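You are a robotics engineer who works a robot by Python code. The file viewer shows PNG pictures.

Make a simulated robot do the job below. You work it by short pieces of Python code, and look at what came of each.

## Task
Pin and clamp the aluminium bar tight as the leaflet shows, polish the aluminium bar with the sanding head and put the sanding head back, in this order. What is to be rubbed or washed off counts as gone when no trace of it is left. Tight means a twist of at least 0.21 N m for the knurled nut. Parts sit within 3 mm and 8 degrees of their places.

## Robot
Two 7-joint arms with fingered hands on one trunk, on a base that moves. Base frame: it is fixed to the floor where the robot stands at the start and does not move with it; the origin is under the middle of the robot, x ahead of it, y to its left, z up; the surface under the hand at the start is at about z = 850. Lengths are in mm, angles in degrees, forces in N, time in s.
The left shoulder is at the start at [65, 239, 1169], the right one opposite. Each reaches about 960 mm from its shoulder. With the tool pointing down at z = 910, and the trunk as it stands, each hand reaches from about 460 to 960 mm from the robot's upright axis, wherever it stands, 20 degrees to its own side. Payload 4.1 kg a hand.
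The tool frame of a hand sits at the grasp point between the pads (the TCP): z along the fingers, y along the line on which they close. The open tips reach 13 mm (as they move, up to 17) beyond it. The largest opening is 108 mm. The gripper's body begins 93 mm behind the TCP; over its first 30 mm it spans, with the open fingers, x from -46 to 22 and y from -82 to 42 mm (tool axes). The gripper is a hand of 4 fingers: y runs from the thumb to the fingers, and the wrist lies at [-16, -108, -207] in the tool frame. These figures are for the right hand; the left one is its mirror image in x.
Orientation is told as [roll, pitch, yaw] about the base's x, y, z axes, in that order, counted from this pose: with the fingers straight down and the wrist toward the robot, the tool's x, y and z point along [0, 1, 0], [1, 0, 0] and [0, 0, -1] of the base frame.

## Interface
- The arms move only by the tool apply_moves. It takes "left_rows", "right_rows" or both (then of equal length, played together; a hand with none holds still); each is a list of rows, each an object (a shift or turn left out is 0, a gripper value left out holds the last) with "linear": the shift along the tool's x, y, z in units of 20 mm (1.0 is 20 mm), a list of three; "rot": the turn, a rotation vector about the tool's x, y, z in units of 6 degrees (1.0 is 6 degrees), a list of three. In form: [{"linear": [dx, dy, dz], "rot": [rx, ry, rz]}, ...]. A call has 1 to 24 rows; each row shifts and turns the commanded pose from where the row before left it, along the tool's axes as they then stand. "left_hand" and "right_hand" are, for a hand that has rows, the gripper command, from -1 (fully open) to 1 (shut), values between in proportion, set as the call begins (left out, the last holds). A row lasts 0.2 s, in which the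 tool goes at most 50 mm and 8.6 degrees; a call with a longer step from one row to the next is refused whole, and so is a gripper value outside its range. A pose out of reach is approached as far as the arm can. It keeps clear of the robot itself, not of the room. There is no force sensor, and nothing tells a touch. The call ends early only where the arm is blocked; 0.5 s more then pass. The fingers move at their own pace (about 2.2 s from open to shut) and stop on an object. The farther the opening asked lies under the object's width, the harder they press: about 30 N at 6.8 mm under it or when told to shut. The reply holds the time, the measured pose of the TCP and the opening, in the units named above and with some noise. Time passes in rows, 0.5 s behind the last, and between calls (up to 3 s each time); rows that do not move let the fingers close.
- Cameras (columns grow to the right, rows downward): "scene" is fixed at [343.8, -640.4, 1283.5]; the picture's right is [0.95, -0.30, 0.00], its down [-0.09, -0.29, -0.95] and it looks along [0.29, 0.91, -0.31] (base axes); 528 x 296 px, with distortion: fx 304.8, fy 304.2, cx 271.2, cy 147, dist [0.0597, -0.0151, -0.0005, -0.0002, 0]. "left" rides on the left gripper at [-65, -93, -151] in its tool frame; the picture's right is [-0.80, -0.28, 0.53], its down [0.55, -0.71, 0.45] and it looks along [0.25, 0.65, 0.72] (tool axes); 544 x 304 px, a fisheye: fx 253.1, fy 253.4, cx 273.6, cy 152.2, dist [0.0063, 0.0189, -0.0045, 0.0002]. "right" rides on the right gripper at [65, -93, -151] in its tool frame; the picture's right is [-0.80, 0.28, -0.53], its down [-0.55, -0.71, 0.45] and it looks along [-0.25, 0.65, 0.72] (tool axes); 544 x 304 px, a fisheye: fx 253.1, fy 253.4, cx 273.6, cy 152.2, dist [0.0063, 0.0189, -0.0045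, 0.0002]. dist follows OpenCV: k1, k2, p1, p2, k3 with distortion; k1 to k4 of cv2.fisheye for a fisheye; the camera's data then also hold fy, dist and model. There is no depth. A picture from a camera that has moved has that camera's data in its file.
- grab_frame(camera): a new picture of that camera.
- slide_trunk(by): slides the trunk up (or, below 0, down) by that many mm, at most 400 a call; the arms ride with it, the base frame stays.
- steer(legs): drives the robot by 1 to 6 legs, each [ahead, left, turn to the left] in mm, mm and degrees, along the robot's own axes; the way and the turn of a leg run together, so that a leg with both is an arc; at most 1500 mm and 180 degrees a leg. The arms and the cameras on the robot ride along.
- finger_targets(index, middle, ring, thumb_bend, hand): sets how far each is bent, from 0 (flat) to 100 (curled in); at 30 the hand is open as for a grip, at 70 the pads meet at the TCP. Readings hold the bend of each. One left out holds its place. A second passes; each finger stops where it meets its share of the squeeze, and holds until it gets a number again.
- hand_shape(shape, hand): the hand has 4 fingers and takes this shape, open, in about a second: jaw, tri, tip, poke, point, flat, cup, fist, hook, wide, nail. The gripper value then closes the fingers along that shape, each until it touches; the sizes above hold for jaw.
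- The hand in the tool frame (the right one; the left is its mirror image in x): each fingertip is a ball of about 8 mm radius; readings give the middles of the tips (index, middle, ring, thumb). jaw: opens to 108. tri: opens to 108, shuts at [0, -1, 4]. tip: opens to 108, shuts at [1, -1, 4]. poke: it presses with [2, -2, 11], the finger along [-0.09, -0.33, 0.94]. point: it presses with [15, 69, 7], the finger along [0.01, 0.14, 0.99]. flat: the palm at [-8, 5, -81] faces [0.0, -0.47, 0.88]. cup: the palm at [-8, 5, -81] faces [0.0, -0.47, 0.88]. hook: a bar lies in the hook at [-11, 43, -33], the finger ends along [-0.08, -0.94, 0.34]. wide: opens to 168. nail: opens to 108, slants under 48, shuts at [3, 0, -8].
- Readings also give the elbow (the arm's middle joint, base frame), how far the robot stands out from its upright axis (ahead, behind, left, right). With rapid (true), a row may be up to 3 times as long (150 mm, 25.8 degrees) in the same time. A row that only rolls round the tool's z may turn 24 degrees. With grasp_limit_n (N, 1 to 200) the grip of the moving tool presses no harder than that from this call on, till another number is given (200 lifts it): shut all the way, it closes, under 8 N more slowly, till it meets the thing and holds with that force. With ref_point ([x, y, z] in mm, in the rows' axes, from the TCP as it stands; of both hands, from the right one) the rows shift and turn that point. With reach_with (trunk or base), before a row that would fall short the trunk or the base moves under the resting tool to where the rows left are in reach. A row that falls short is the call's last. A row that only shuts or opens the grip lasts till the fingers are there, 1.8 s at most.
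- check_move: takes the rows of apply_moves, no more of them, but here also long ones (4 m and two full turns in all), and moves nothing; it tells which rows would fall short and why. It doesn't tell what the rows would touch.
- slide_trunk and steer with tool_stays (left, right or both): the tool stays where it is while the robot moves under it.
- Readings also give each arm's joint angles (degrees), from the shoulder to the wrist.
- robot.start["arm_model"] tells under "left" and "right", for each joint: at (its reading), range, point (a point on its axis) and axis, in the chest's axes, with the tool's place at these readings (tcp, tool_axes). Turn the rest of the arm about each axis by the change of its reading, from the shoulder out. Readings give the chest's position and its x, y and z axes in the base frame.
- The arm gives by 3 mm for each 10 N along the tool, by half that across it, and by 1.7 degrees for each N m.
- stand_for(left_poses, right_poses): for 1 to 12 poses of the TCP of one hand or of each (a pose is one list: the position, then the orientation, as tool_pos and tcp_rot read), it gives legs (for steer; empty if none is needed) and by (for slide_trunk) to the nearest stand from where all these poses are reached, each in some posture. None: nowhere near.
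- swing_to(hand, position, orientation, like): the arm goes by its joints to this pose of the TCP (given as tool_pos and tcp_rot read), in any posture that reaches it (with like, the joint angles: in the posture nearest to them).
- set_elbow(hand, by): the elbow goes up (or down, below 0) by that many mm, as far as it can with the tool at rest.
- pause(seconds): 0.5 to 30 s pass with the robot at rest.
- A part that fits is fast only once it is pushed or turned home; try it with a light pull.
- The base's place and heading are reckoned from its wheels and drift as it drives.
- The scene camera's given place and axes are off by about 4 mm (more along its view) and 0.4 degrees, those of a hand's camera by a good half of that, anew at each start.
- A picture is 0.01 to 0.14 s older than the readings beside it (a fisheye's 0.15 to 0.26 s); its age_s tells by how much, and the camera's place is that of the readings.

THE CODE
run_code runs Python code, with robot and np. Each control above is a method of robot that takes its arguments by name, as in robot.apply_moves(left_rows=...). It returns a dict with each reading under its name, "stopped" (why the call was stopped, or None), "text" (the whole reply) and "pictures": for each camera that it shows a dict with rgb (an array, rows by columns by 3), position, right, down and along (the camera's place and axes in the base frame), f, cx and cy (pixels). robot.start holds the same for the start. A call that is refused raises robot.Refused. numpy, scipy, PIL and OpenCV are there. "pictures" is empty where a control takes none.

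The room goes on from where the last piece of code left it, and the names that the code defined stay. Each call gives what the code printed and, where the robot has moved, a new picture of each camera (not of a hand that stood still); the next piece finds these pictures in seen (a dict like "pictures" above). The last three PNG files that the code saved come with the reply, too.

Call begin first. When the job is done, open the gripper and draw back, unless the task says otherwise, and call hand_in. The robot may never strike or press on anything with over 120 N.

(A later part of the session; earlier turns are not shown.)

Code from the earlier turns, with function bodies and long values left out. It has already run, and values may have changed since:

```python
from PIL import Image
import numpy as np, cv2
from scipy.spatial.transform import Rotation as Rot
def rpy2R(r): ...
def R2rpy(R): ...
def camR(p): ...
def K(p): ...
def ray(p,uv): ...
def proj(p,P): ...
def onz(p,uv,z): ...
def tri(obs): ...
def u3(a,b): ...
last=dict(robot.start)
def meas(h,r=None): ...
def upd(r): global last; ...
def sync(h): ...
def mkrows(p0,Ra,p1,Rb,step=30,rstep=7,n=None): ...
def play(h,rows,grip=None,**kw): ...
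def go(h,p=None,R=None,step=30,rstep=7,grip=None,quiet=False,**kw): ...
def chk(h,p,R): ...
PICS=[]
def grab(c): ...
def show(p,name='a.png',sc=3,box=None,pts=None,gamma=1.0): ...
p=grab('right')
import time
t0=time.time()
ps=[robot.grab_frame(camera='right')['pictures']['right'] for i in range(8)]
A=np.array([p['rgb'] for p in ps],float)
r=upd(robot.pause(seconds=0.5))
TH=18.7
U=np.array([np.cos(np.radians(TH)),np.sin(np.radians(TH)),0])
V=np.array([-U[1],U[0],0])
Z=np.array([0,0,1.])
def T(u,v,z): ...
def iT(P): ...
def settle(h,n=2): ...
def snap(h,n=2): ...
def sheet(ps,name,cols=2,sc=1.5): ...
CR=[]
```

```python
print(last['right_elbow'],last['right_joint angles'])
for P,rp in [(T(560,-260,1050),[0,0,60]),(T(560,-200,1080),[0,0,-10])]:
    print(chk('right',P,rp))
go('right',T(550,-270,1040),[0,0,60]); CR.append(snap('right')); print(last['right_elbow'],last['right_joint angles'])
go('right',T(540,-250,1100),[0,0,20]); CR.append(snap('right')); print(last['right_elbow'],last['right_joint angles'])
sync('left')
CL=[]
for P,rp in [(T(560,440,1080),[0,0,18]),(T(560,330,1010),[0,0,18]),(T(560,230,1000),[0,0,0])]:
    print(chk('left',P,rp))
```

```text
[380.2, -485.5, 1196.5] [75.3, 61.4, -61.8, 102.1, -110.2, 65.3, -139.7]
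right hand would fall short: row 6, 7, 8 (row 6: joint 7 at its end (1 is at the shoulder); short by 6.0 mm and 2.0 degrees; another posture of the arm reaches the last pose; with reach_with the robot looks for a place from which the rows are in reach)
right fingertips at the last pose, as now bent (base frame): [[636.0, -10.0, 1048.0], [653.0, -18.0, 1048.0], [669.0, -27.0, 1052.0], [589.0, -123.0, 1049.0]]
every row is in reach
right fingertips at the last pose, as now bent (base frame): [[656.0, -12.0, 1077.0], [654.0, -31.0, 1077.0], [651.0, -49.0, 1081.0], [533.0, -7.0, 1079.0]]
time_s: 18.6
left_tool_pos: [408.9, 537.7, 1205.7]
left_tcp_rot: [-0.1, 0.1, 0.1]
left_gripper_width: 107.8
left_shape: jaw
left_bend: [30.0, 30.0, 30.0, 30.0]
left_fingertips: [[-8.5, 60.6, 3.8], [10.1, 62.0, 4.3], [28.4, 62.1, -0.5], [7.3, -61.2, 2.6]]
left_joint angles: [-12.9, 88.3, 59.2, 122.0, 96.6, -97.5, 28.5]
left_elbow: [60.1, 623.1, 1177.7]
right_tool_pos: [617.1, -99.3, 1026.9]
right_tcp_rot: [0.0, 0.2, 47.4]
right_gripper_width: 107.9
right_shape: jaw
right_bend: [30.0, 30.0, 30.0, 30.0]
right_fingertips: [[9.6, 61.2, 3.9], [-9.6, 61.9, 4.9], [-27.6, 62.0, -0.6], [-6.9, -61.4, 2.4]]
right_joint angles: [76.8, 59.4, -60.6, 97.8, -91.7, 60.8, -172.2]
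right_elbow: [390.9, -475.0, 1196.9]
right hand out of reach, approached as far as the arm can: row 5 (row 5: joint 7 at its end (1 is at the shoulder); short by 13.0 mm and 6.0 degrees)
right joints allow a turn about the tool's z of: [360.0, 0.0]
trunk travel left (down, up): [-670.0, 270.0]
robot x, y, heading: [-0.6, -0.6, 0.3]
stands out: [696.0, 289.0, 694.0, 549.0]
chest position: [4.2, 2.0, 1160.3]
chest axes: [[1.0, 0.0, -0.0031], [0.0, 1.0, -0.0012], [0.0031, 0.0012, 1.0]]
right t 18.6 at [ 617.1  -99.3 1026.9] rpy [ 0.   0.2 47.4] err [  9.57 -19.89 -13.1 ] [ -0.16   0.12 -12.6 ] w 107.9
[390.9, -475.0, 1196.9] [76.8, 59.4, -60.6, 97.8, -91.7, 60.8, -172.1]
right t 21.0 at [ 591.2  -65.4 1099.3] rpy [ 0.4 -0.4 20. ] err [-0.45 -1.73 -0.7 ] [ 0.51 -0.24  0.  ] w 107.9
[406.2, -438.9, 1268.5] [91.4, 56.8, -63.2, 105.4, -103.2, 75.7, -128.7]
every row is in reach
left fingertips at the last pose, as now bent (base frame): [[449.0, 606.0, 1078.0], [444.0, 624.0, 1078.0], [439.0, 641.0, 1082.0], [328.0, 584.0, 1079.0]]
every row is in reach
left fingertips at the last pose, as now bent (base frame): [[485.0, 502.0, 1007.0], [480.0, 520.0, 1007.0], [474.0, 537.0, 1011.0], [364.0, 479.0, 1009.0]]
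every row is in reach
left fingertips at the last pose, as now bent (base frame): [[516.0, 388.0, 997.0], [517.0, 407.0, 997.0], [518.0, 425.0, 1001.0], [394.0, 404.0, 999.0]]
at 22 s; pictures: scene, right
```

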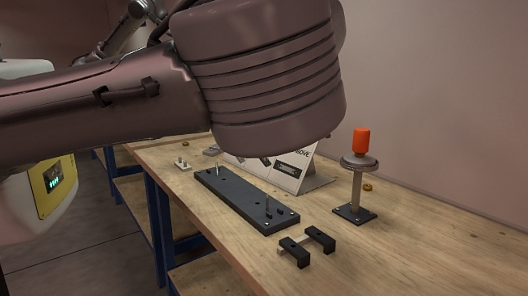

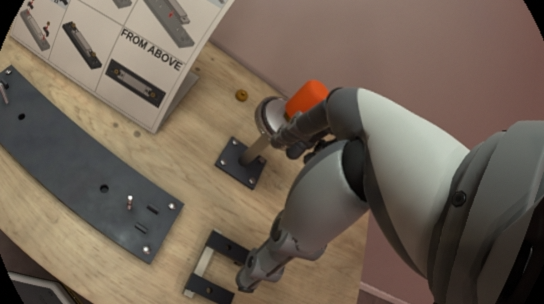

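```python
def goc(h,p,R,**k):
    t=chk(h,p,R)
    if not t.startswith('every row'): print('SKIP',t); return None
    return go(h,p,R,**k)
for P,rp in [(T(560,440,1080),[0,0,18]),(T(600,560,1020),[0,0,18]),(T(520,420,1000),[0,0,18]),(T(560,330,1010),[0,0,0]),(T(560,230,1000),[0,0,18]),(T(560,150,1000),[0,0,-15]),(T(560,100,1020),[0,10,10])]:
    if goc('left',P,rp): CL.append(snap('left'))
sheet(CL,'a.png')
print(last['left_elbow'],last['left_joint angles'])
```

```text
left t 24.2 at [ 389.1  593.9 1082.3] rpy [ 0.2 -0.3 17.7] err [-0.27 -2.42  2.3 ] [ 0.28 -0.22 -0.3 ] w 107.8
left t 26.7 at [ 388.3  722.9 1021.4] rpy [ 0.1 -0.3 17.7] err [-0.48  0.09  1.4 ] [ 0.19 -0.25 -0.3 ] w 107.8
left t 29.4 at [ 356.5  564.3 1001.6] rpy [ 0.1 -0.1 17.8] err [-1.39 -0.25  1.6 ] [ 0.13 -0.06 -0.2 ] w 107.8
left t 31.5 at [ 422.7  492.7 1010.7] rpy [ 0.3  0.2 -0.3] err [-1.94  0.58  0.7 ] [ 0.3  0.2 -0.3] w 107.8
SKIP left hand would fall short: row 7, 8 (row 7: joint 1, 4 at its end (1 is at the shoulder); short by 12.0 mm and 2.0 degrees; another posture of the arm reaches the last pose; with reach_with the robot looks for a place from which the rows are in reach)
left fingertips at the last pose, as now bent (base frame): [[517.0, 407.0, 998.0], [512.0, 426.0, 998.0], [506.0, 443.0, 1002.0], [395.0, 385.0, 999.0]]
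left t 34.4 at [481.  319.9 999.7] rpy [  0.1   0.1 -15. ] err [-1.35 -1.72 -0.3 ] [ 0.12  0.07 -0.  ] w 107.7
left t 36.8 at [ 495.4  271.5 1020.5] rpy [ 0.1 10.2  9.8] err [-2.98 -2.76  0.5 ] [ 0.06  0.21 -0.22] w 107.7
[211.9, 484.3, 1424.2] [-36.2, 140.8, 32.6, 139.4, 74.5, -46.1, 96.0]
at 38 s; pictures: scene, left, a.png
```

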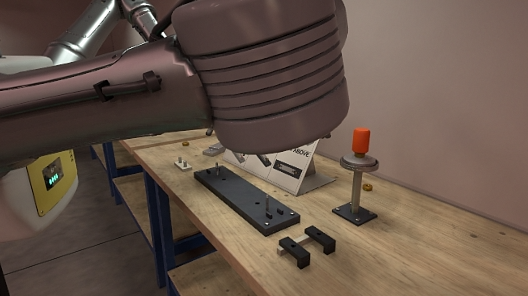

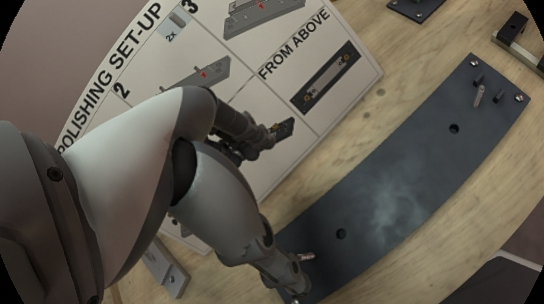

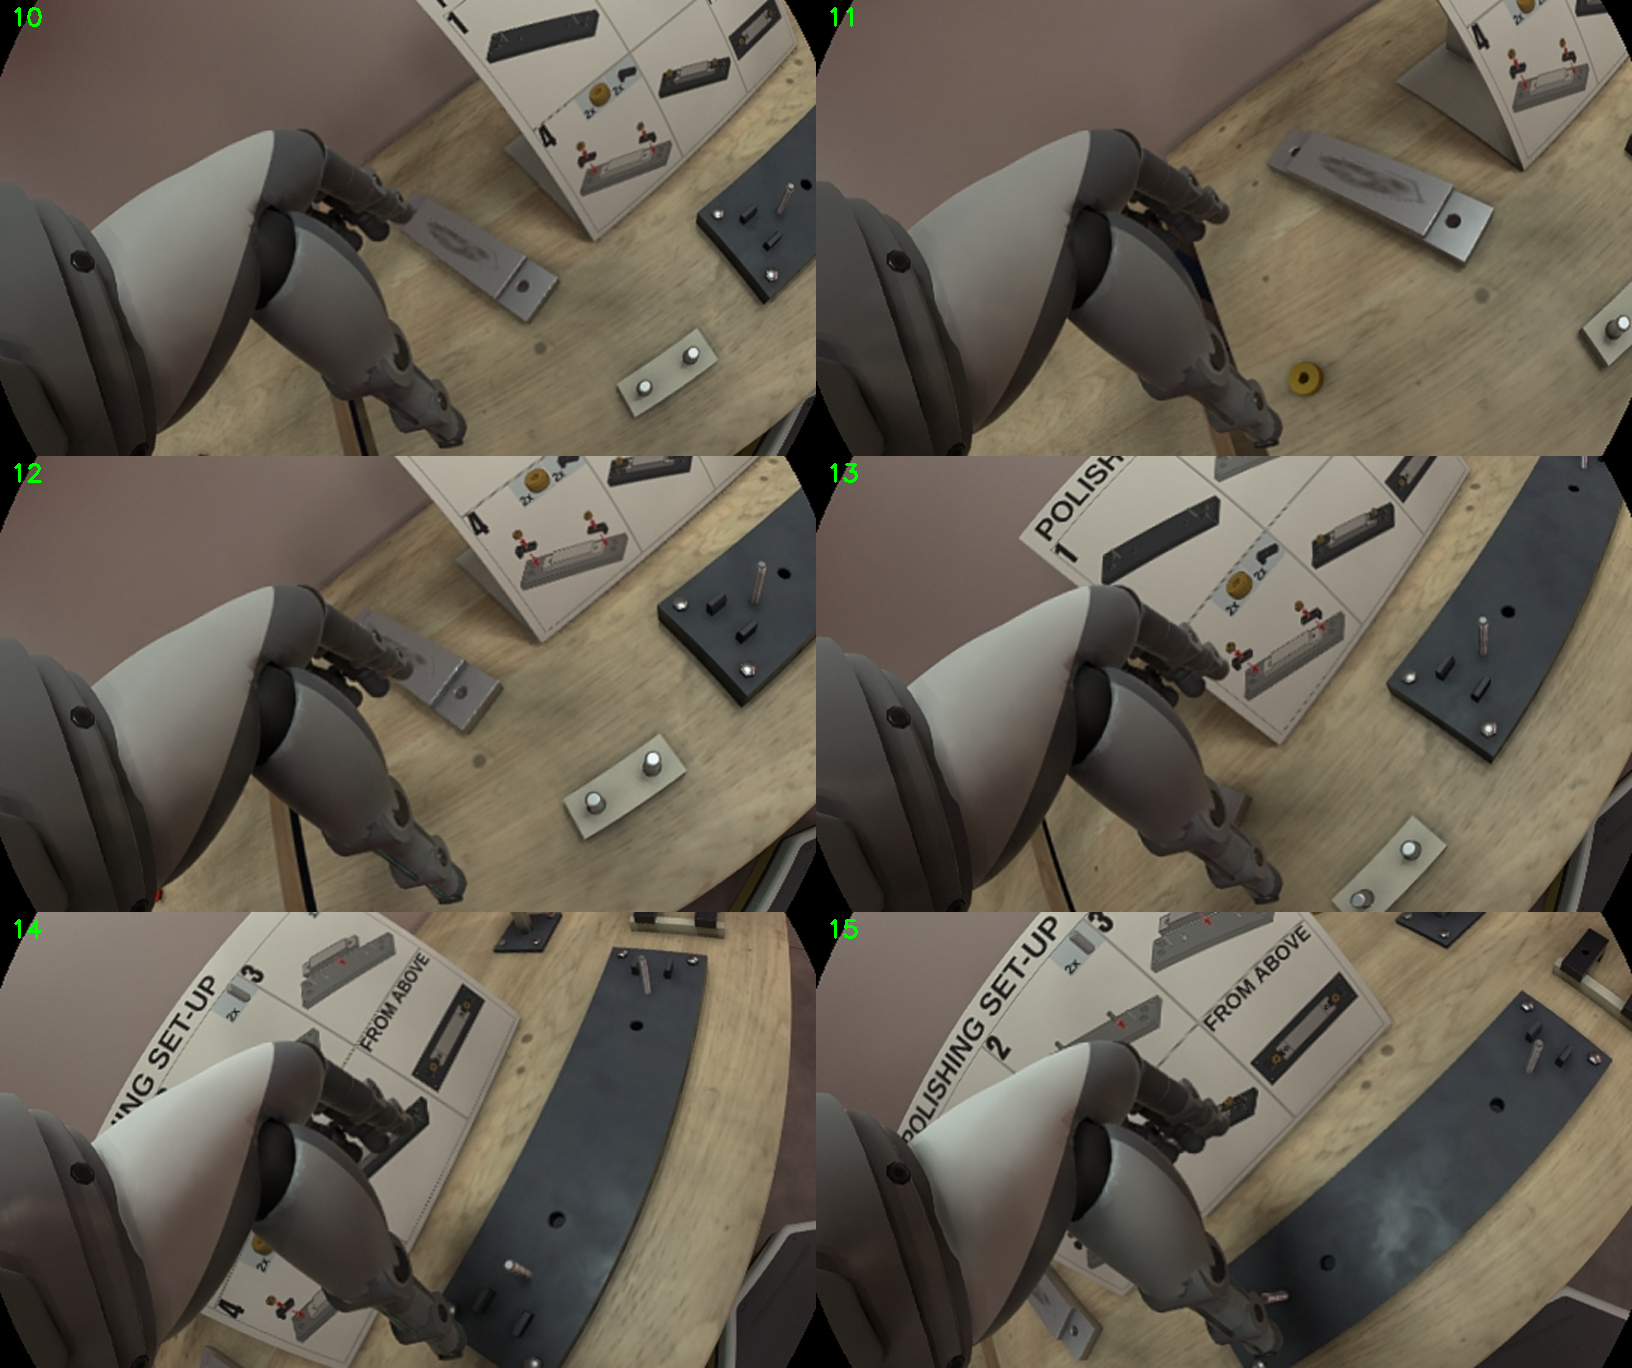

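```python
# nominal camera-in-tool
def nomcam(p):
    tp,R=p['tool_last'] if 'tool_last' in p else p['tool']
    return R.T@(p['position']-tp),R.T@camR(p)
NOM={}
for h,L in(('right',CR),('left',CL)):
    ts=np.array([nomcam(p)[0] for p in L]);Rs=Rot.from_matrix(np.array([nomcam(p)[1] for p in L]))
    print(h,ts.mean(0),ts.std(0),np.degrees((Rs*Rs.mean().inv()).magnitude()).max())
    NOM[h]=(ts.mean(0),Rs.mean().as_matrix()); print(NOM[h][1].T.round(4).tolist())
CAL={'right':np.zeros(6),'left':np.zeros(6),'scene':np.zeros(6)}
def fix(p,cal=None,dp=None):
    q=dict(p); c=CAL[p['cam']] if cal is None else cal
    if p['cam']=='scene':
        pos=p['position']+c[:3];R=Rot.from_rotvec(np.radians(c[3:])).as_matrix()@camR(p)
    else:
        tp,Rt=p['tool']
        if dp is None: dp=p.get('dp')
        if dp is not None: tp=tp+dp[:3];Rt=Rot.from_rotvec(np.radians(dp[3:])).as_matrix()@Rt
        t,Rc=NOM[p['cam']]
        pos=tp+Rt@(t+c[:3]);R=Rt@Rot.from_rotvec(np.radians(c[3:])).as_matrix()@Rc
    q['position']=pos;q['right'],q['down'],q['along']=R.T
    return q
def handmask(h):
    m=np.full((304,544),255,np.uint8)
    poly=np.array([(262,140),(285,105),(325,80),(370,80),(470,135),(510,112),(544,112),(544,304),(228,304),(230,270),(262,225),(280,185),(275,165)])
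    if h=='left': poly=np.c_[546-poly[:,0],poly[:,1]]
    cv2.fillPoly(m,[poly.astype(np.int32)],0)
    yy,xx=np.mgrid[:304,:544]; m[np.hypot(xx-273.6,yy-152.2)>280]=0
    m[:3]=0;m[-3:]=0;m[:,:3]=0;m[:,-3:]=0
    return m
MASK={h:handmask(h) for h in('left','right')}
def warp(p,O,A,B,na,nb,res=1.,img=None,interp=cv2.INTER_CUBIC):
    # grid centred on O; columns along A, rows along B
    a=(np.arange(na)-(na-1)/2)*res;b=(np.arange(nb)-(nb-1)/2)*res
    P=O+a[None,:,None]*A+b[:,None,None]*B
    uv=proj(p,P.reshape(-1,3)).reshape(nb,na,2).astype(np.float32)
    return cv2.remap(p['rgb'] if img is None else img,uv[...,0],uv[...,1],interp)
def ortho(p,u,v,z,w,h,res=.5): return warp(p,T(u,v,z),-V,-U,int(w/res),int(h/res),res)
ims=[ortho(fix(p),600,0,878,700,400,1.3) for p in (CR[1],CR[2],CR[3],CR[7],CL[4],CL[5])]
Image.fromarray(np.vstack([np.hstack(ims[:3]),np.hstack(ims[3:])])).save('a.png')
```

```text
right [  65.14  -92.75 -151.77] [0.53 0.59 0.59] 0.1943291294739355
[[-0.7972, 0.2832, -0.5331], [-0.5498, -0.7052, 0.4476], [-0.2492, 0.65, 0.7179]]
left [ -64.89  -93.51 -151.71] [0.93 0.84 0.66] 0.16794591824501828
[[-0.7971, -0.2834, 0.5332], [0.5499, -0.7056, 0.447], [0.2496, 0.6495, 0.7183]]
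at 38 s; pictures: a.png
```

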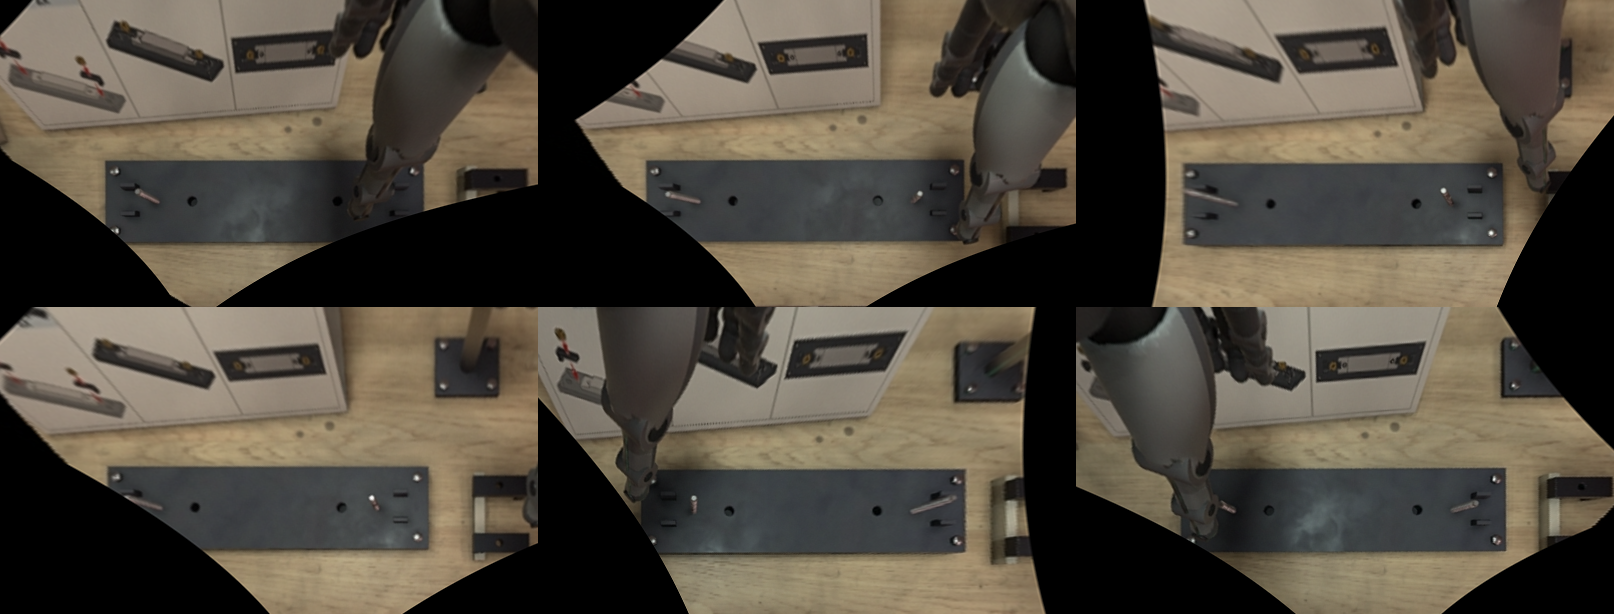

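```python
def gray(p):
    if 'g' not in p: p['g']=cv2.cvtColor(p['rgb'],cv2.COLOR_RGB2GRAY).astype(np.float32)
    return p['g']
def planeaxes(n):
    a=np.cross(n,Z); 
    if np.linalg.norm(a)<1e-3: a=-V
    a/=np.linalg.norm(a); return a,np.cross(n,a)
def patch(q,P,n,N,res):
    A,B=planeaxes(n)
    m=warp(q,P,A,B,N,N,res,MASK[q['cam']],cv2.INTER_NEAREST) if q['cam']!='scene' else None
    if m is not None and m.min()==0: return None
    g=warp(q,P,A,B,N,N,res,gray(q))
    return cv2.GaussianBlur(g,(0,0),.8)-cv2.GaussianBlur(g,(0,0),6)
def track(pics,P,n,N=33,Srch=8,res=.8,thr=.8):
    A,B=planeaxes(n); cand=[]
    for i,q in enumerate(pics):
        d=q['position']-P; dist=np.linalg.norm(d); c=d@n/dist
        if c<.45 or dist>650: continue
        if (P-q['position'])@q['along']<0.4*dist: continue
        g=patch(q,P,n,N+2*Srch,res)
        if g is not None: cand.append((c/dist,i,g))
    if len(cand)<2: return None
    cand.sort(key=lambda x:-x[0]); ref=cand[0][2][Srch:-Srch,Srch:-Srch]
    gy,gx=np.gradient(ref); ev=np.linalg.eigvalsh([[np.mean(gx*gx),np.mean(gx*gy)],[np.mean(gx*gy),np.mean(gy*gy)]])
    if ev[0]<.25*ev[1] or ev[0]<.35: return None
    obs=[(cand[0][1],proj(pics[cand[0][1]],P))]
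    for _,i,g in cand[1:]:
        c=cv2.matchTemplate(g,ref,cv2.TM_CCOEFF_NORMED); y,x=np.unravel_index(c.argmax(),c.shape)
        if c[y,x]<thr or min(x,y)==0 or max(x,y)==2*Srch: continue
        w=c[y-1:y+2,x-1:x+2]; g1=np.array([w[1,2]-w[1,0],w[2,1]-w[0,1]])/2
        H=np.array([[w[1,2]+w[1,0]-2*w[1,1],(w[2,2]+w[0,0]-w[0,2]-w[2,0])/4],[0,w[2,1]+w[0,1]-2*w[1,1]]]);H[1,0]=H[0,1]
        o=-np.linalg.solve(H,g1)
        if abs(o).max()>1: continue
        obs.append((i,proj(pics[i],P+(x+o[0]-Srch)*res*A+(y+o[1]-Srch)*res*B)))
    return obs if len(obs)>=3 else None
LO=np.array([668,124.4,862.]);LA=np.array([634.6,562,1122])-np.array([798.4,179.7,1122]);LA/=np.linalg.norm(LA)
LB=np.array([798.4,179.7,1122.7])-LO;LB-=LA*(LB@LA);LB/=np.linalg.norm(LB);LN=np.cross(LB,LA);LN*=np.sign(LN[2]);print(LN)
def seeds(ztab,zpl):
    S=[(LO+a*LA+b*LB,LN,'leaf') for a in np.arange(15,410,18) for b in np.arange(15,290,18)]
    for u in np.arange(410,900,16):
        for v in np.arange(-400,680,16):
            if 465<u<620 and -250<v<250: continue
            if u>640 and -140<v<330: continue
            if 440<u<530 and 260<v<410: continue
            if 450<u<620 and -360<v<-220: continue
            if 670<u<830 and -330<v<-190: continue
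            if 590<u<900 and 350<v<560: continue
            S.append((T(u,v,ztab),Z,'tab'))
    S+= [(np.array([536.3,85.4,zpl]),Z,'hole'),(np.array([474.5,267.8,zpl]),Z,'hole')]
    return S
CP=CR+CL
for p in CP: gray(p)
t0=time.time()
Q=[fix(p) for p in CP]
TR=[]
for P,n,k in seeds(857,878):
    o=track(Q,P,n,Srch=10)
    if o: TR.append((P,n,k,o))
from collections import Counter
print(time.time()-t0,Counter(t[2] for t in TR),Counter(i for t in TR for i,_ in t[3]))
```

```text
[-0.81 -0.35  0.48]
8.787242889404297 Counter({'leaf': 79, 'tab': 45, 'hole': 2}) Counter({8: 71, 7: 63, 0: 60, 1: 59, 11: 59, 3: 53, 12: 51, 13: 48, 10: 48, 6: 45, 2: 43, 9: 32, 4: 31, 5: 15})
at 38 s; pictures: none, as the robot has not moved
```

```python
from scipy.sparse import lil_matrix
NOM['right']=(np.array([65,-93,-151.5]),NOM['right'][1]);NOM['left']=(np.array([-65,-93,-151.5]),NOM['left'][1])
def BA(CP,TR,sp=.35,sr=.08,spx=.25):
    nf=len(CP);nt=len(TR)
    byf=[[] for _ in CP]
    for j,t in enumerate(TR):
        for i,uv in t[3]: byf[i].append((j,uv))
    idx=[np.array([j for j,_ in b],int) for b in byf];uvs=[np.array([u for _,u in b]).reshape(-1,2) for b in byf]
    x0=np.r_[CAL['right'],CAL['left'],np.zeros(6*nf),np.array([t[0] for t in TR]).ravel()]
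    def res(x):
        X=x[12+6*nf:].reshape(-1,3);o=[]
        for i,p in enumerate(CP):
            if len(idx[i])==0: continue
            c=x[:6] if p['cam']=='right' else x[6:12]
            o.append(((proj(fix(p,c,x[12+6*i:18+6*i]),X[idx[i]])-uvs[i])/spx).ravel())
        o.append((x[12:12+6*nf].reshape(-1,6)/np.array([sp]*3+[sr]*3)).ravel())
        o.append(x[:12]/np.array([2.5]*3+[.3]*3+[2.5]*3+[.3]*3))
        return np.concatenate(o)
    m=len(res(x0));J=lil_matrix((m,len(x0)),dtype=int);k=0
    for i,p in enumerate(CP):
        for j in idx[i]:
            c=0 if p['cam']=='right' else 6
            J[k:k+2,c:c+6]=1;J[k:k+2,12+6*i:18+6*i]=1;J[k:k+2,12+6*nf+3*j:15+6*nf+3*j]=1;k+=2
    no=k
    for a in range(6*nf): J[k,12+a]=1;k+=1
    for a in range(12): J[k,a]=1;k+=1
    from scipy.optimize._numdiff import approx_derivative,group_columns
    grp=group_columns(J);x=x0.copy()
    for it in range(12):
        r=res(x);Jm=approx_derivative(res,x,abs_step=1e-4,method='2-point',sparsity=(J,grp)).toarray()
        w=np.ones(m);e=np.hypot(r[:no:2],r[1:no:2]);w[:no]=np.repeat(1/(1+(e/(2.5 if it>2 else 15))**2),2)
        H=Jm.T@(Jm*w[:,None])+1e-6*np.eye(len(x));x=x-np.linalg.solve(H,Jm.T@(w*r))
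    r=res(x);sd=np.sqrt(np.diag(np.linalg.inv(H)))
    print('median px',np.median(np.abs(r[:no]))*spx,'rms',r[:no].std()*spx)
    print('right',x[:6],sd[:6]);print('left',x[6:12],sd[6:12])
    return x[:12],x[12:12+6*nf].reshape(-1,6),x[12+6*nf:].reshape(-1,3)
c,dps,X=BA(CP,TR)
print(dps)
kinds=np.array([t[2] for t in TR])
Xt=X[kinds=='tab'];print('tab z',np.median(Xt[:,2]),Xt[:,2].std(), np.linalg.lstsq(np.c_[Xt[:,:2]-[550,200],np.ones(len(Xt))],Xt[:,2],rcond=None)[0]*[1000,1000,1])
print(X[kinds=='hole'])
```

```text
median px 0.03748677088643859 rms 0.2271184458830595
right [-2.7  -4.53 -2.88  0.3  -0.06  0.05] [0.59 0.61 1.33 0.1  0.06 0.06]
left [-0.42 -0.9   2.68  0.15  0.05  0.01] [0.63 0.66 1.35 0.11 0.06 0.06]
[[-0.13  0.16  0.   -0.02  0.01 -0.03]
 [ 0.28  0.14 -0.13  0.01 -0.04  0.01]
 [-0.1  -0.14 -0.29  0.02  0.05 -0.04]
 [ 0.06 -0.46  0.19 -0.02 -0.01 -0.04]
 [-0.58 -0.1  -0.33 -0.04  0.1   0.03]
 [ 0.27  0.59 -0.13  0.03  0.02 -0.03]
 [ 0.2   0.27 -0.16  0.03 -0.03 -0.01]
 [-0.01 -0.54  0.92 -0.01 -0.1   0.1 ]
 [ 0.04 -0.98 -0.23 -0.12  0.02 -0.03]
 [-0.2   0.29  0.03 -0.01  0.02  0.01]
 [ 0.17  0.33 -0.11  0.04 -0.03  0.05]
 [ 0.29  0.17  0.2   0.03 -0.03 -0.04]
 [-0.33 -0.03  0.13 -0.06 -0.01  0.03]
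 [ 0.04  0.29 -0.08  0.11  0.03 -0.05]]
tab z 847.8588687320528 1.471484033015763 [  3.06   2.19 848.3 ]
[[533.57  80.81 868.19]
 [474.99 267.3  869.49]]
at 38 s; pictures: none, as the robot has not moved
```

```python
def apply_ba(CP,c,dps):
    CAL['right']=c[:6].copy();CAL['left']=c[6:].copy()
    for p,d in zip(CP,dps): p['dp']=d.copy()
apply_ba(CP,c,dps)
Xl=X[kinds=='leaf'];m=Xl.mean(0);n=np.linalg.svd(Xl-m)[2][2];n*=np.sign(n[2]);print(n,((Xl-m)@n).std())
LO=LO-n*((LO-m)@n);LN=n;LA=np.cross(Z,n);LA/=np.linalg.norm(LA);LA*=np.sign(LA[1]);LB=np.cross(LA,n);LB*=np.sign(LB[2])
Q=[fix(p) for p in CP];TR=[]
sd_=seeds(848.3,869)[:-2]+[(P,Z,'hole') for P in X[kinds=='hole']]
for P,n,k in sd_:
    o=track(Q,P,n,Srch=4,thr=.75)
    if o: TR.append((P,n,k,o))
print(Counter(t[2] for t in TR))
c,dps,X=BA(CP,TR,spx=.15);apply_ba(CP,c,dps)
kinds=np.array([t[2] for t in TR])
Xt=X[kinds=='tab'];print('tab z',np.median(Xt[:,2]),Xt[:,2].std(), np.linalg.lstsq(np.c_[Xt[:,:2]-[550,200],np.ones(len(Xt))],Xt[:,2],rcond=None)[0]*[1000,1000,1])
print(X[kinds=='hole'],iT(X[kinds=='hole']))
show(CR[2],'a.png',sc=6,box=(220,100,400,304),pts=proj(fix(CR[2],dp=np.zeros(6)),CR[2]['tool'][0]+np.array(last['right_fingertips'])@CR[2]['tool'][1].T))
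show(CL[2],'b.png',sc=6,box=(150,100,330,304),pts=proj(fix(CL[2],dp=np.zeros(6)),CL[2]['tool'][0]+np.array(last['left_fingertips'])@CL[2]['tool'][1].T))
```

```text
[-0.8  -0.34  0.5 ] 0.6337592294557379
Counter({'leaf': 77, 'tab': 55, 'hole': 2})
median px 0.0288933949538972 rms 0.05500550021398191
right [-2.89 -4.85 -3.25  0.31 -0.04  0.02] [0.51 0.52 1.26 0.09 0.05 0.05]
left [-0.88 -1.22  2.38  0.16  0.07 -0.02] [0.55 0.57 1.27 0.09 0.05 0.06]
tab z 848.4647780695028 0.9060879414079047 [ -0.14   0.93 848.48]
[[533.07  80.64 868.39]
 [474.51 267.11 869.82]] [[530.78 -94.53 868.39]
 [535.1  100.87 869.82]]
at 38 s; pictures: a.png, b.png
```

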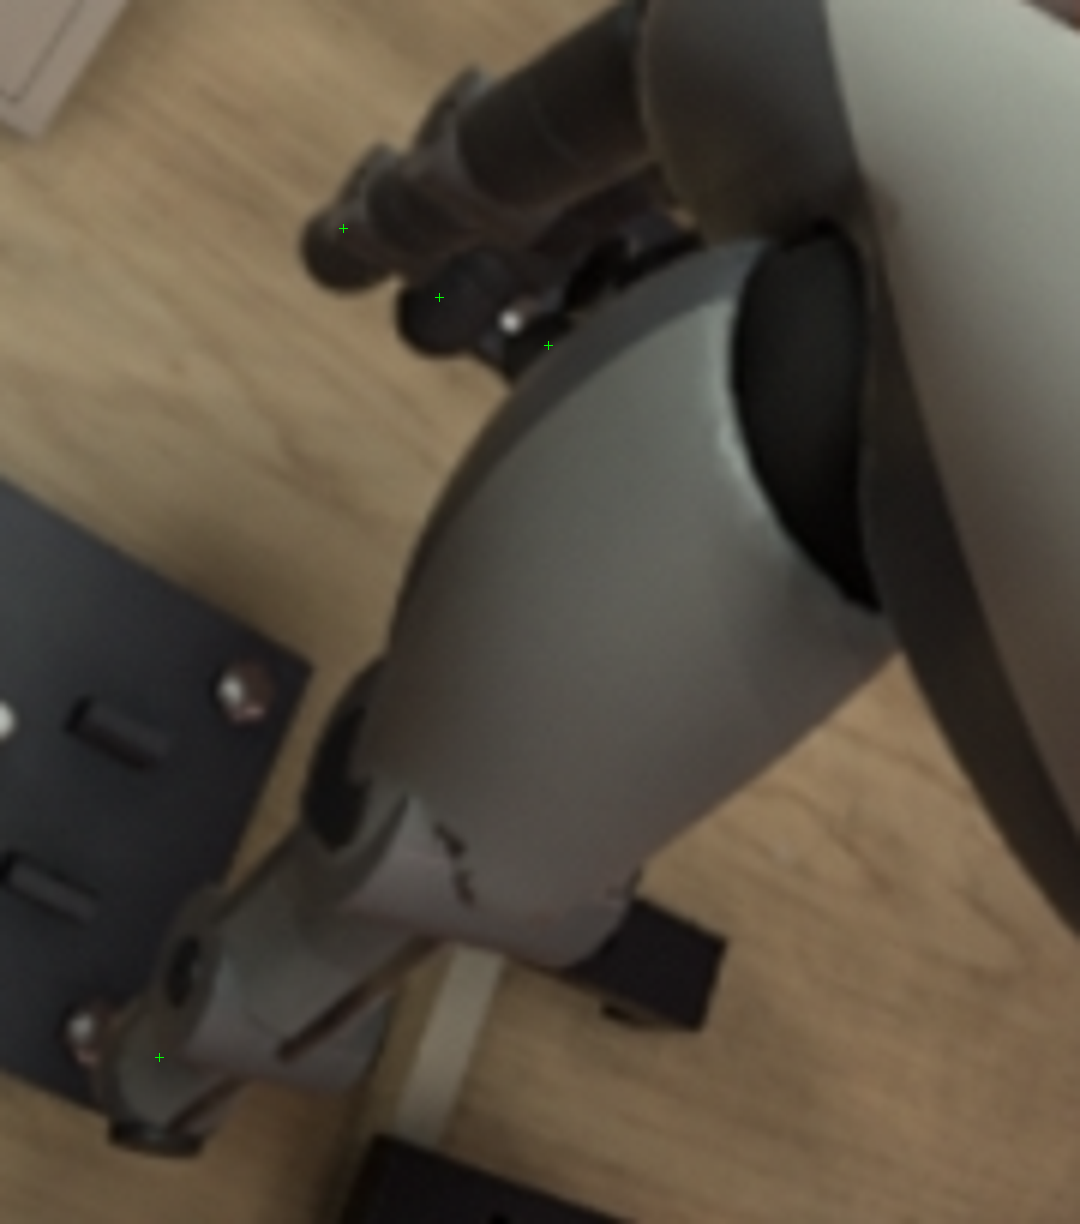

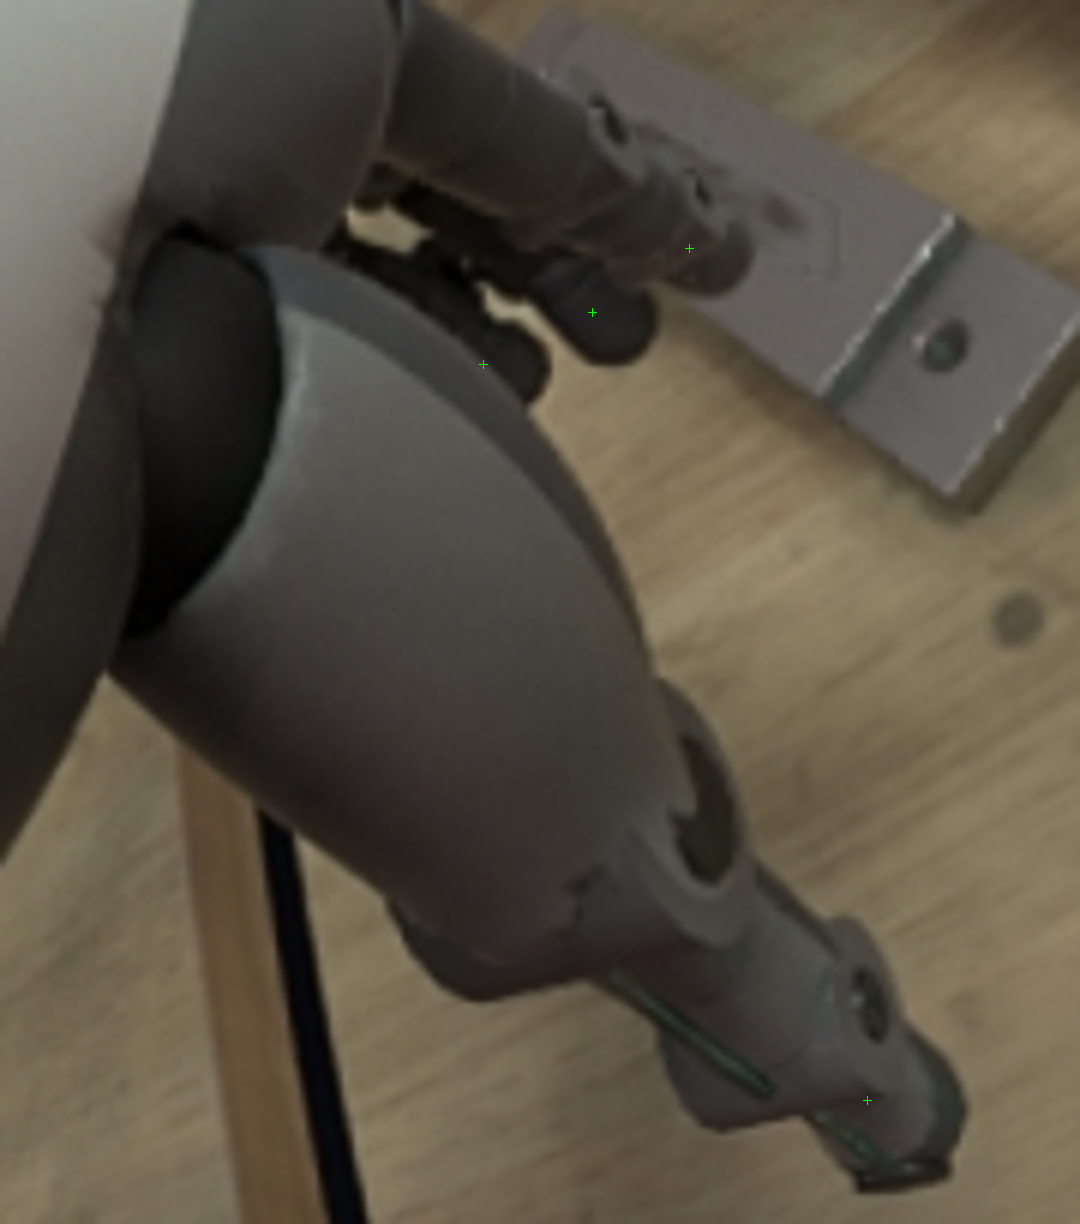

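```python
def crop(p,P,half=40,sc=6,pts=None,gamma=1,hh=None):
    q=fix(p);c=proj(q,P);hh=hh or half
    x0,y0=int(round(c[0]))-half,int(round(c[1]))-hh
    im=cv2.copyMakeBorder(p['rgb'],300,300,300,300,cv2.BORDER_CONSTANT)[y0+300:y0+300+2*hh,x0+300:x0+300+2*half]
    if im.shape[:2]!=(2*hh,2*half): im=np.zeros((2*hh,2*half,3),np.uint8)
    if gamma!=1: im=(255*(im/255.)**gamma).astype(np.uint8)
    im=cv2.resize(im,None,fx=sc,fy=sc,interpolation=cv2.INTER_CUBIC)
    if pts is not None:
        for a in proj(q,np.reshape(pts,(-1,3))):
            cv2.circle(im,(int((a[0]-x0+.5)*sc*16),int((a[1]-y0+.5)*sc*16)),14,(0,255,0),-1,cv2.LINE_AA,4)
    cv2.putText(im,f"{p.get('id','')} x0={x0} y0={y0} s{sc}",(5,18),0,.55,(255,255,0),1)
    return im
def grid(ims,name,cols=3):
    ims=list(ims)
    H=max(i.shape[0] for i in ims);W=max(i.shape[1] for i in ims)
    ims=[cv2.copyMakeBorder(i,0,H-i.shape[0],0,W-i.shape[1],cv2.BORDER_CONSTANT) for i in ims]
    while len(ims)%cols: ims.append(ims[0]*0)
    Image.fromarray(np.vstack([np.hstack(ims[i:i+cols]) for i in range(0,len(ims),cols)])).save(name)
pc=np.array([350,470,875.])
grid([crop(PICS[i],pc,45,6) for i in (1,2,10,11,12,13)],'a.png')
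def ogrid(p,u,v,z,w,h,res=.25,step=10,gamma=1):
    im=ortho(fix(p),u,v,z,w,h,res).copy()
    if gamma!=1: im=(255*(im/255.)**gamma).astype(np.uint8)
    H,W=im.shape[:2]
    for vv in np.arange(np.ceil((v-w/2)/step)*step,v+w/2,step):
        x=int(round((W-1)/2-(vv-v)/res));cv2.line(im,(x,H-8),(x,H),(0,255,0),1)
        if vv%(2*step)==0: cv2.putText(im,str(int(vv)),(x-12,H-10),0,.35,(0,255,0),1)
    for uu in np.arange(np.ceil((u-h/2)/step)*step,u+h/2,step):
        y=int(round((H-1)/2-(uu-u)/res));cv2.line(im,(0,y),(8,y),(0,255,0),1)
        if uu%(2*step)==0: cv2.putText(im,str(int(uu)),(10,y+4),0,.35,(0,255,0),1)
    cv2.putText(im,f"{p.get('id','')} z={z}",(50,14),0,.5,(255,255,0),1)
    return im
grid([ogrid(PICS[i],735,450,863,200,300,.4) for i in (1,10,11)],'b.png')
```

```text
at 38 s; pictures: a.png, b.png
```

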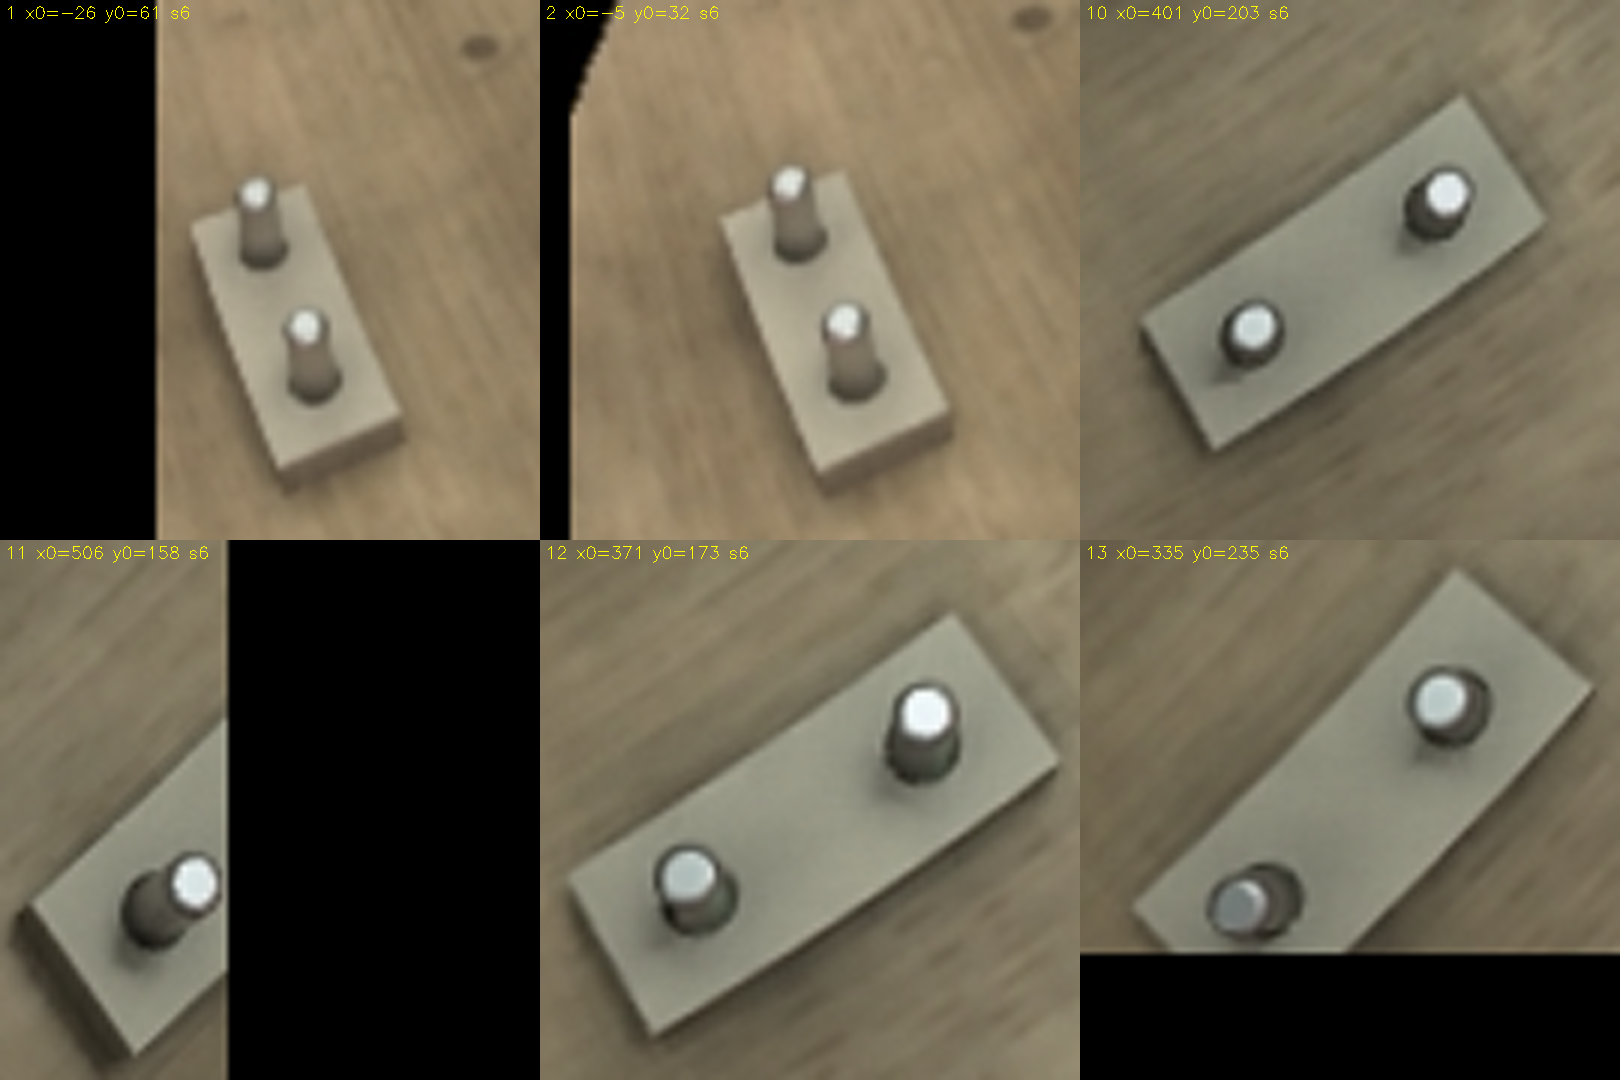

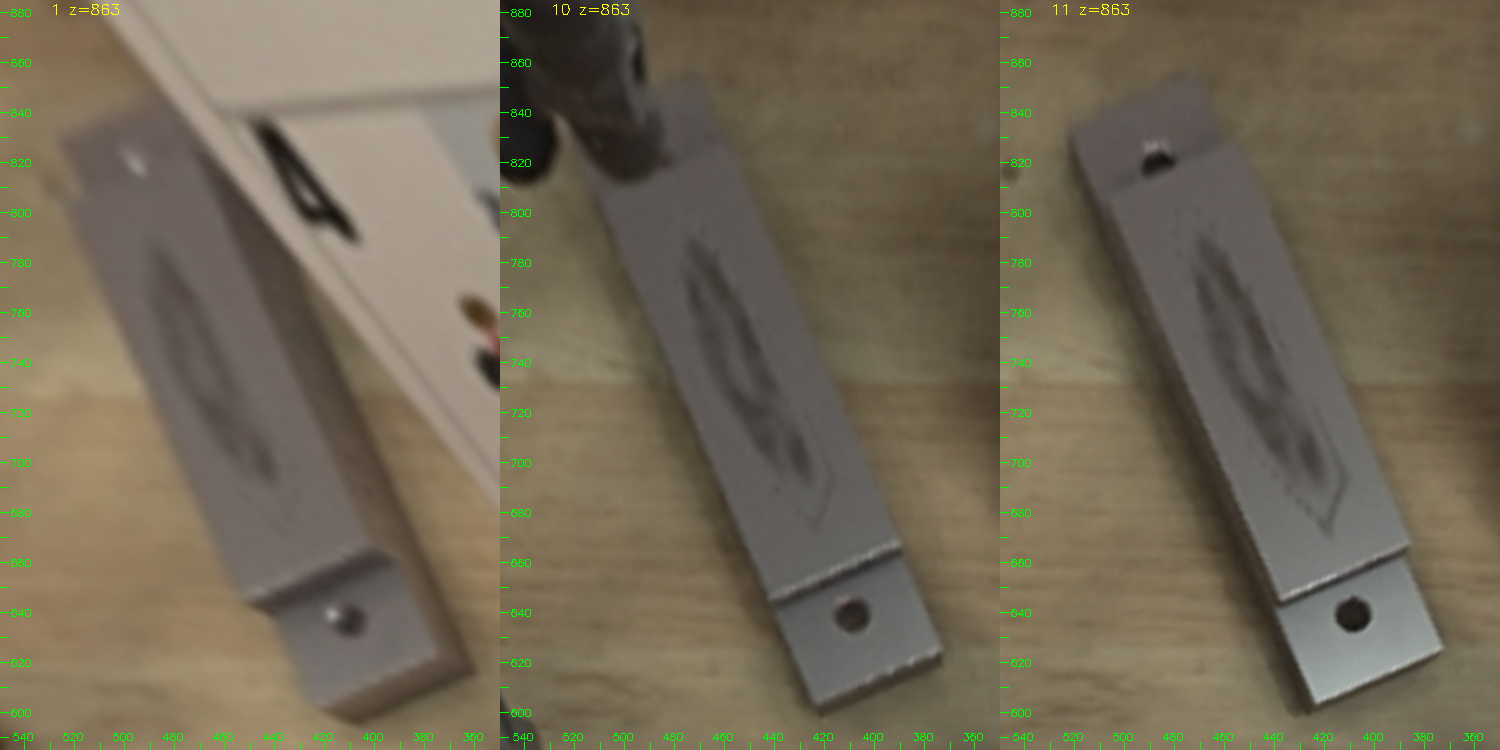

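```python
def cp(x0,y0,X,Y,s=6,ox=0,oy=0): return (x0+(X-ox+.5)/s-.5,y0+(Y-oy+.5)/s-.5)
F=lambda i:fix(PICS[i])
def tr(name,obs):
    X,e=tri([(F(i),uv) for i,uv in obs]);print(name,X,'uvz',iT(X),e);return X
o={1:(-26,61,6,0,0),2:(-5,32,6,540,0),10:(401,203,6,1080,0),11:(506,158,6,0,540),12:(371,173,6,540,540),13:(335,235,6,1080,540)}
def ob(d): return [(i,cp(o[i][0],o[i][1],*xy,*o[i][2:])) for i,xy in d.items()]
pin1=tr('pin1 top',ob({2:(844,321),10:(1447,192),12:(925,711),13:(1442,699)}))
pin2=tr('pin2 top',ob({2:(790,182),10:(1254,325),11:(194,883),12:(688,873),13:(1237,906)}))
h1=tr('holder c',ob({2:(951,408),10:(1462,93),12:(952,611),13:(1457,568)}))
h2=tr('holder c',ob({2:(820,474),10:(1547,217),12:(1058,762),13:(1593,687)}))
h3=tr('holder c',ob({2:(843,170),10:(1140,320),11:(32,904),12:(568,879),13:(1131,907)}))
print('scale mm/px',np.linalg.norm(F(12)['position']-pin1)/253/6)
def og(i,u,v,z,w,h,res,X,Y):  # ortho pixel -> raw pixel
    return (i,proj(F(i),T(u-(Y-(h/res-1)/2)*res,v-(X-(w/res-1)/2)*res,z)))
g=lambda i,X,Y:og(i,735,450,863,200,300,.4,X%500,Y)
tr('bar hole',[g(1,346,619),g(10,852,614),g(11,1353,614)])
tr('bar c1',[g(1,437,650),g(10,941,651),g(11,1443,648)])
tr('bar c2',[g(1,316,706),g(10,815,703),g(11,1315,704)])
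tr('bar top1',[g(1,374,548),g(10,902,545),g(11,1410,545)])
tr('bar top2',[g(1,246,601),g(10,772,600),g(11,1281,602)])
grid([ogrid(PICS[i],533,-170,869,200,130,.25,gamma=.7) for i in (4,5,6,7)]+[ogrid(PICS[i],533,170,869,200,130,.25,gamma=.7) for i in (2,13)],'a.png',2)
grid([ogrid(PICS[i],533,-285,875,130,170,.2,gamma=.7) for i in (7,9)],'b.png',2)
```

```text
pin1 top [359.89 446.04 882.11] uvz [483.9  307.11 882.11] [0.08, 0.13, 0.18, 0.34]
pin2 top [343.95 493.57 881.87] uvz [484.03 357.24 881.87] [0.18, 0.19, 0.31, 0.34, 0.32]
holder c [383.12 433.16 860.45] uvz [501.77 287.46 860.45] [0.37, 0.08, 0.07, 0.37]
holder c [349.67 421.67 859.26] uvz [466.4  287.3  859.26] [0.18, 0.48, 0.43, 0.31]
holder c [353.67 518.04 860.19] uvz [501.09 377.3  860.19] [0.41, 0.27, 0.16, 0.49, 0.18]
scale mm/px 0.18405381309765875
bar hole [472.59 591.92 865.24] uvz [637.42 409.15 865.24] [0.69, 0.47, 0.57]
bar c1 [471.53 553.81 864.58] uvz [624.2  373.4  864.58] [0.14, 0.29, 0.56]
bar c2 [435.43 594.81 862.83] uvz [603.14 423.81 862.83] [0.3, 0.31, 0.09]
bar top1 [500.82 580.43 873.05] uvz [660.47 389.22 873.05] [0.78, 0.56, 0.69]
bar top2 [464.71 621.07 872.71] uvz [639.3  439.29 872.71] [0.42, 0.39, 0.18]
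at 38 s; pictures: a.png, b.png
```

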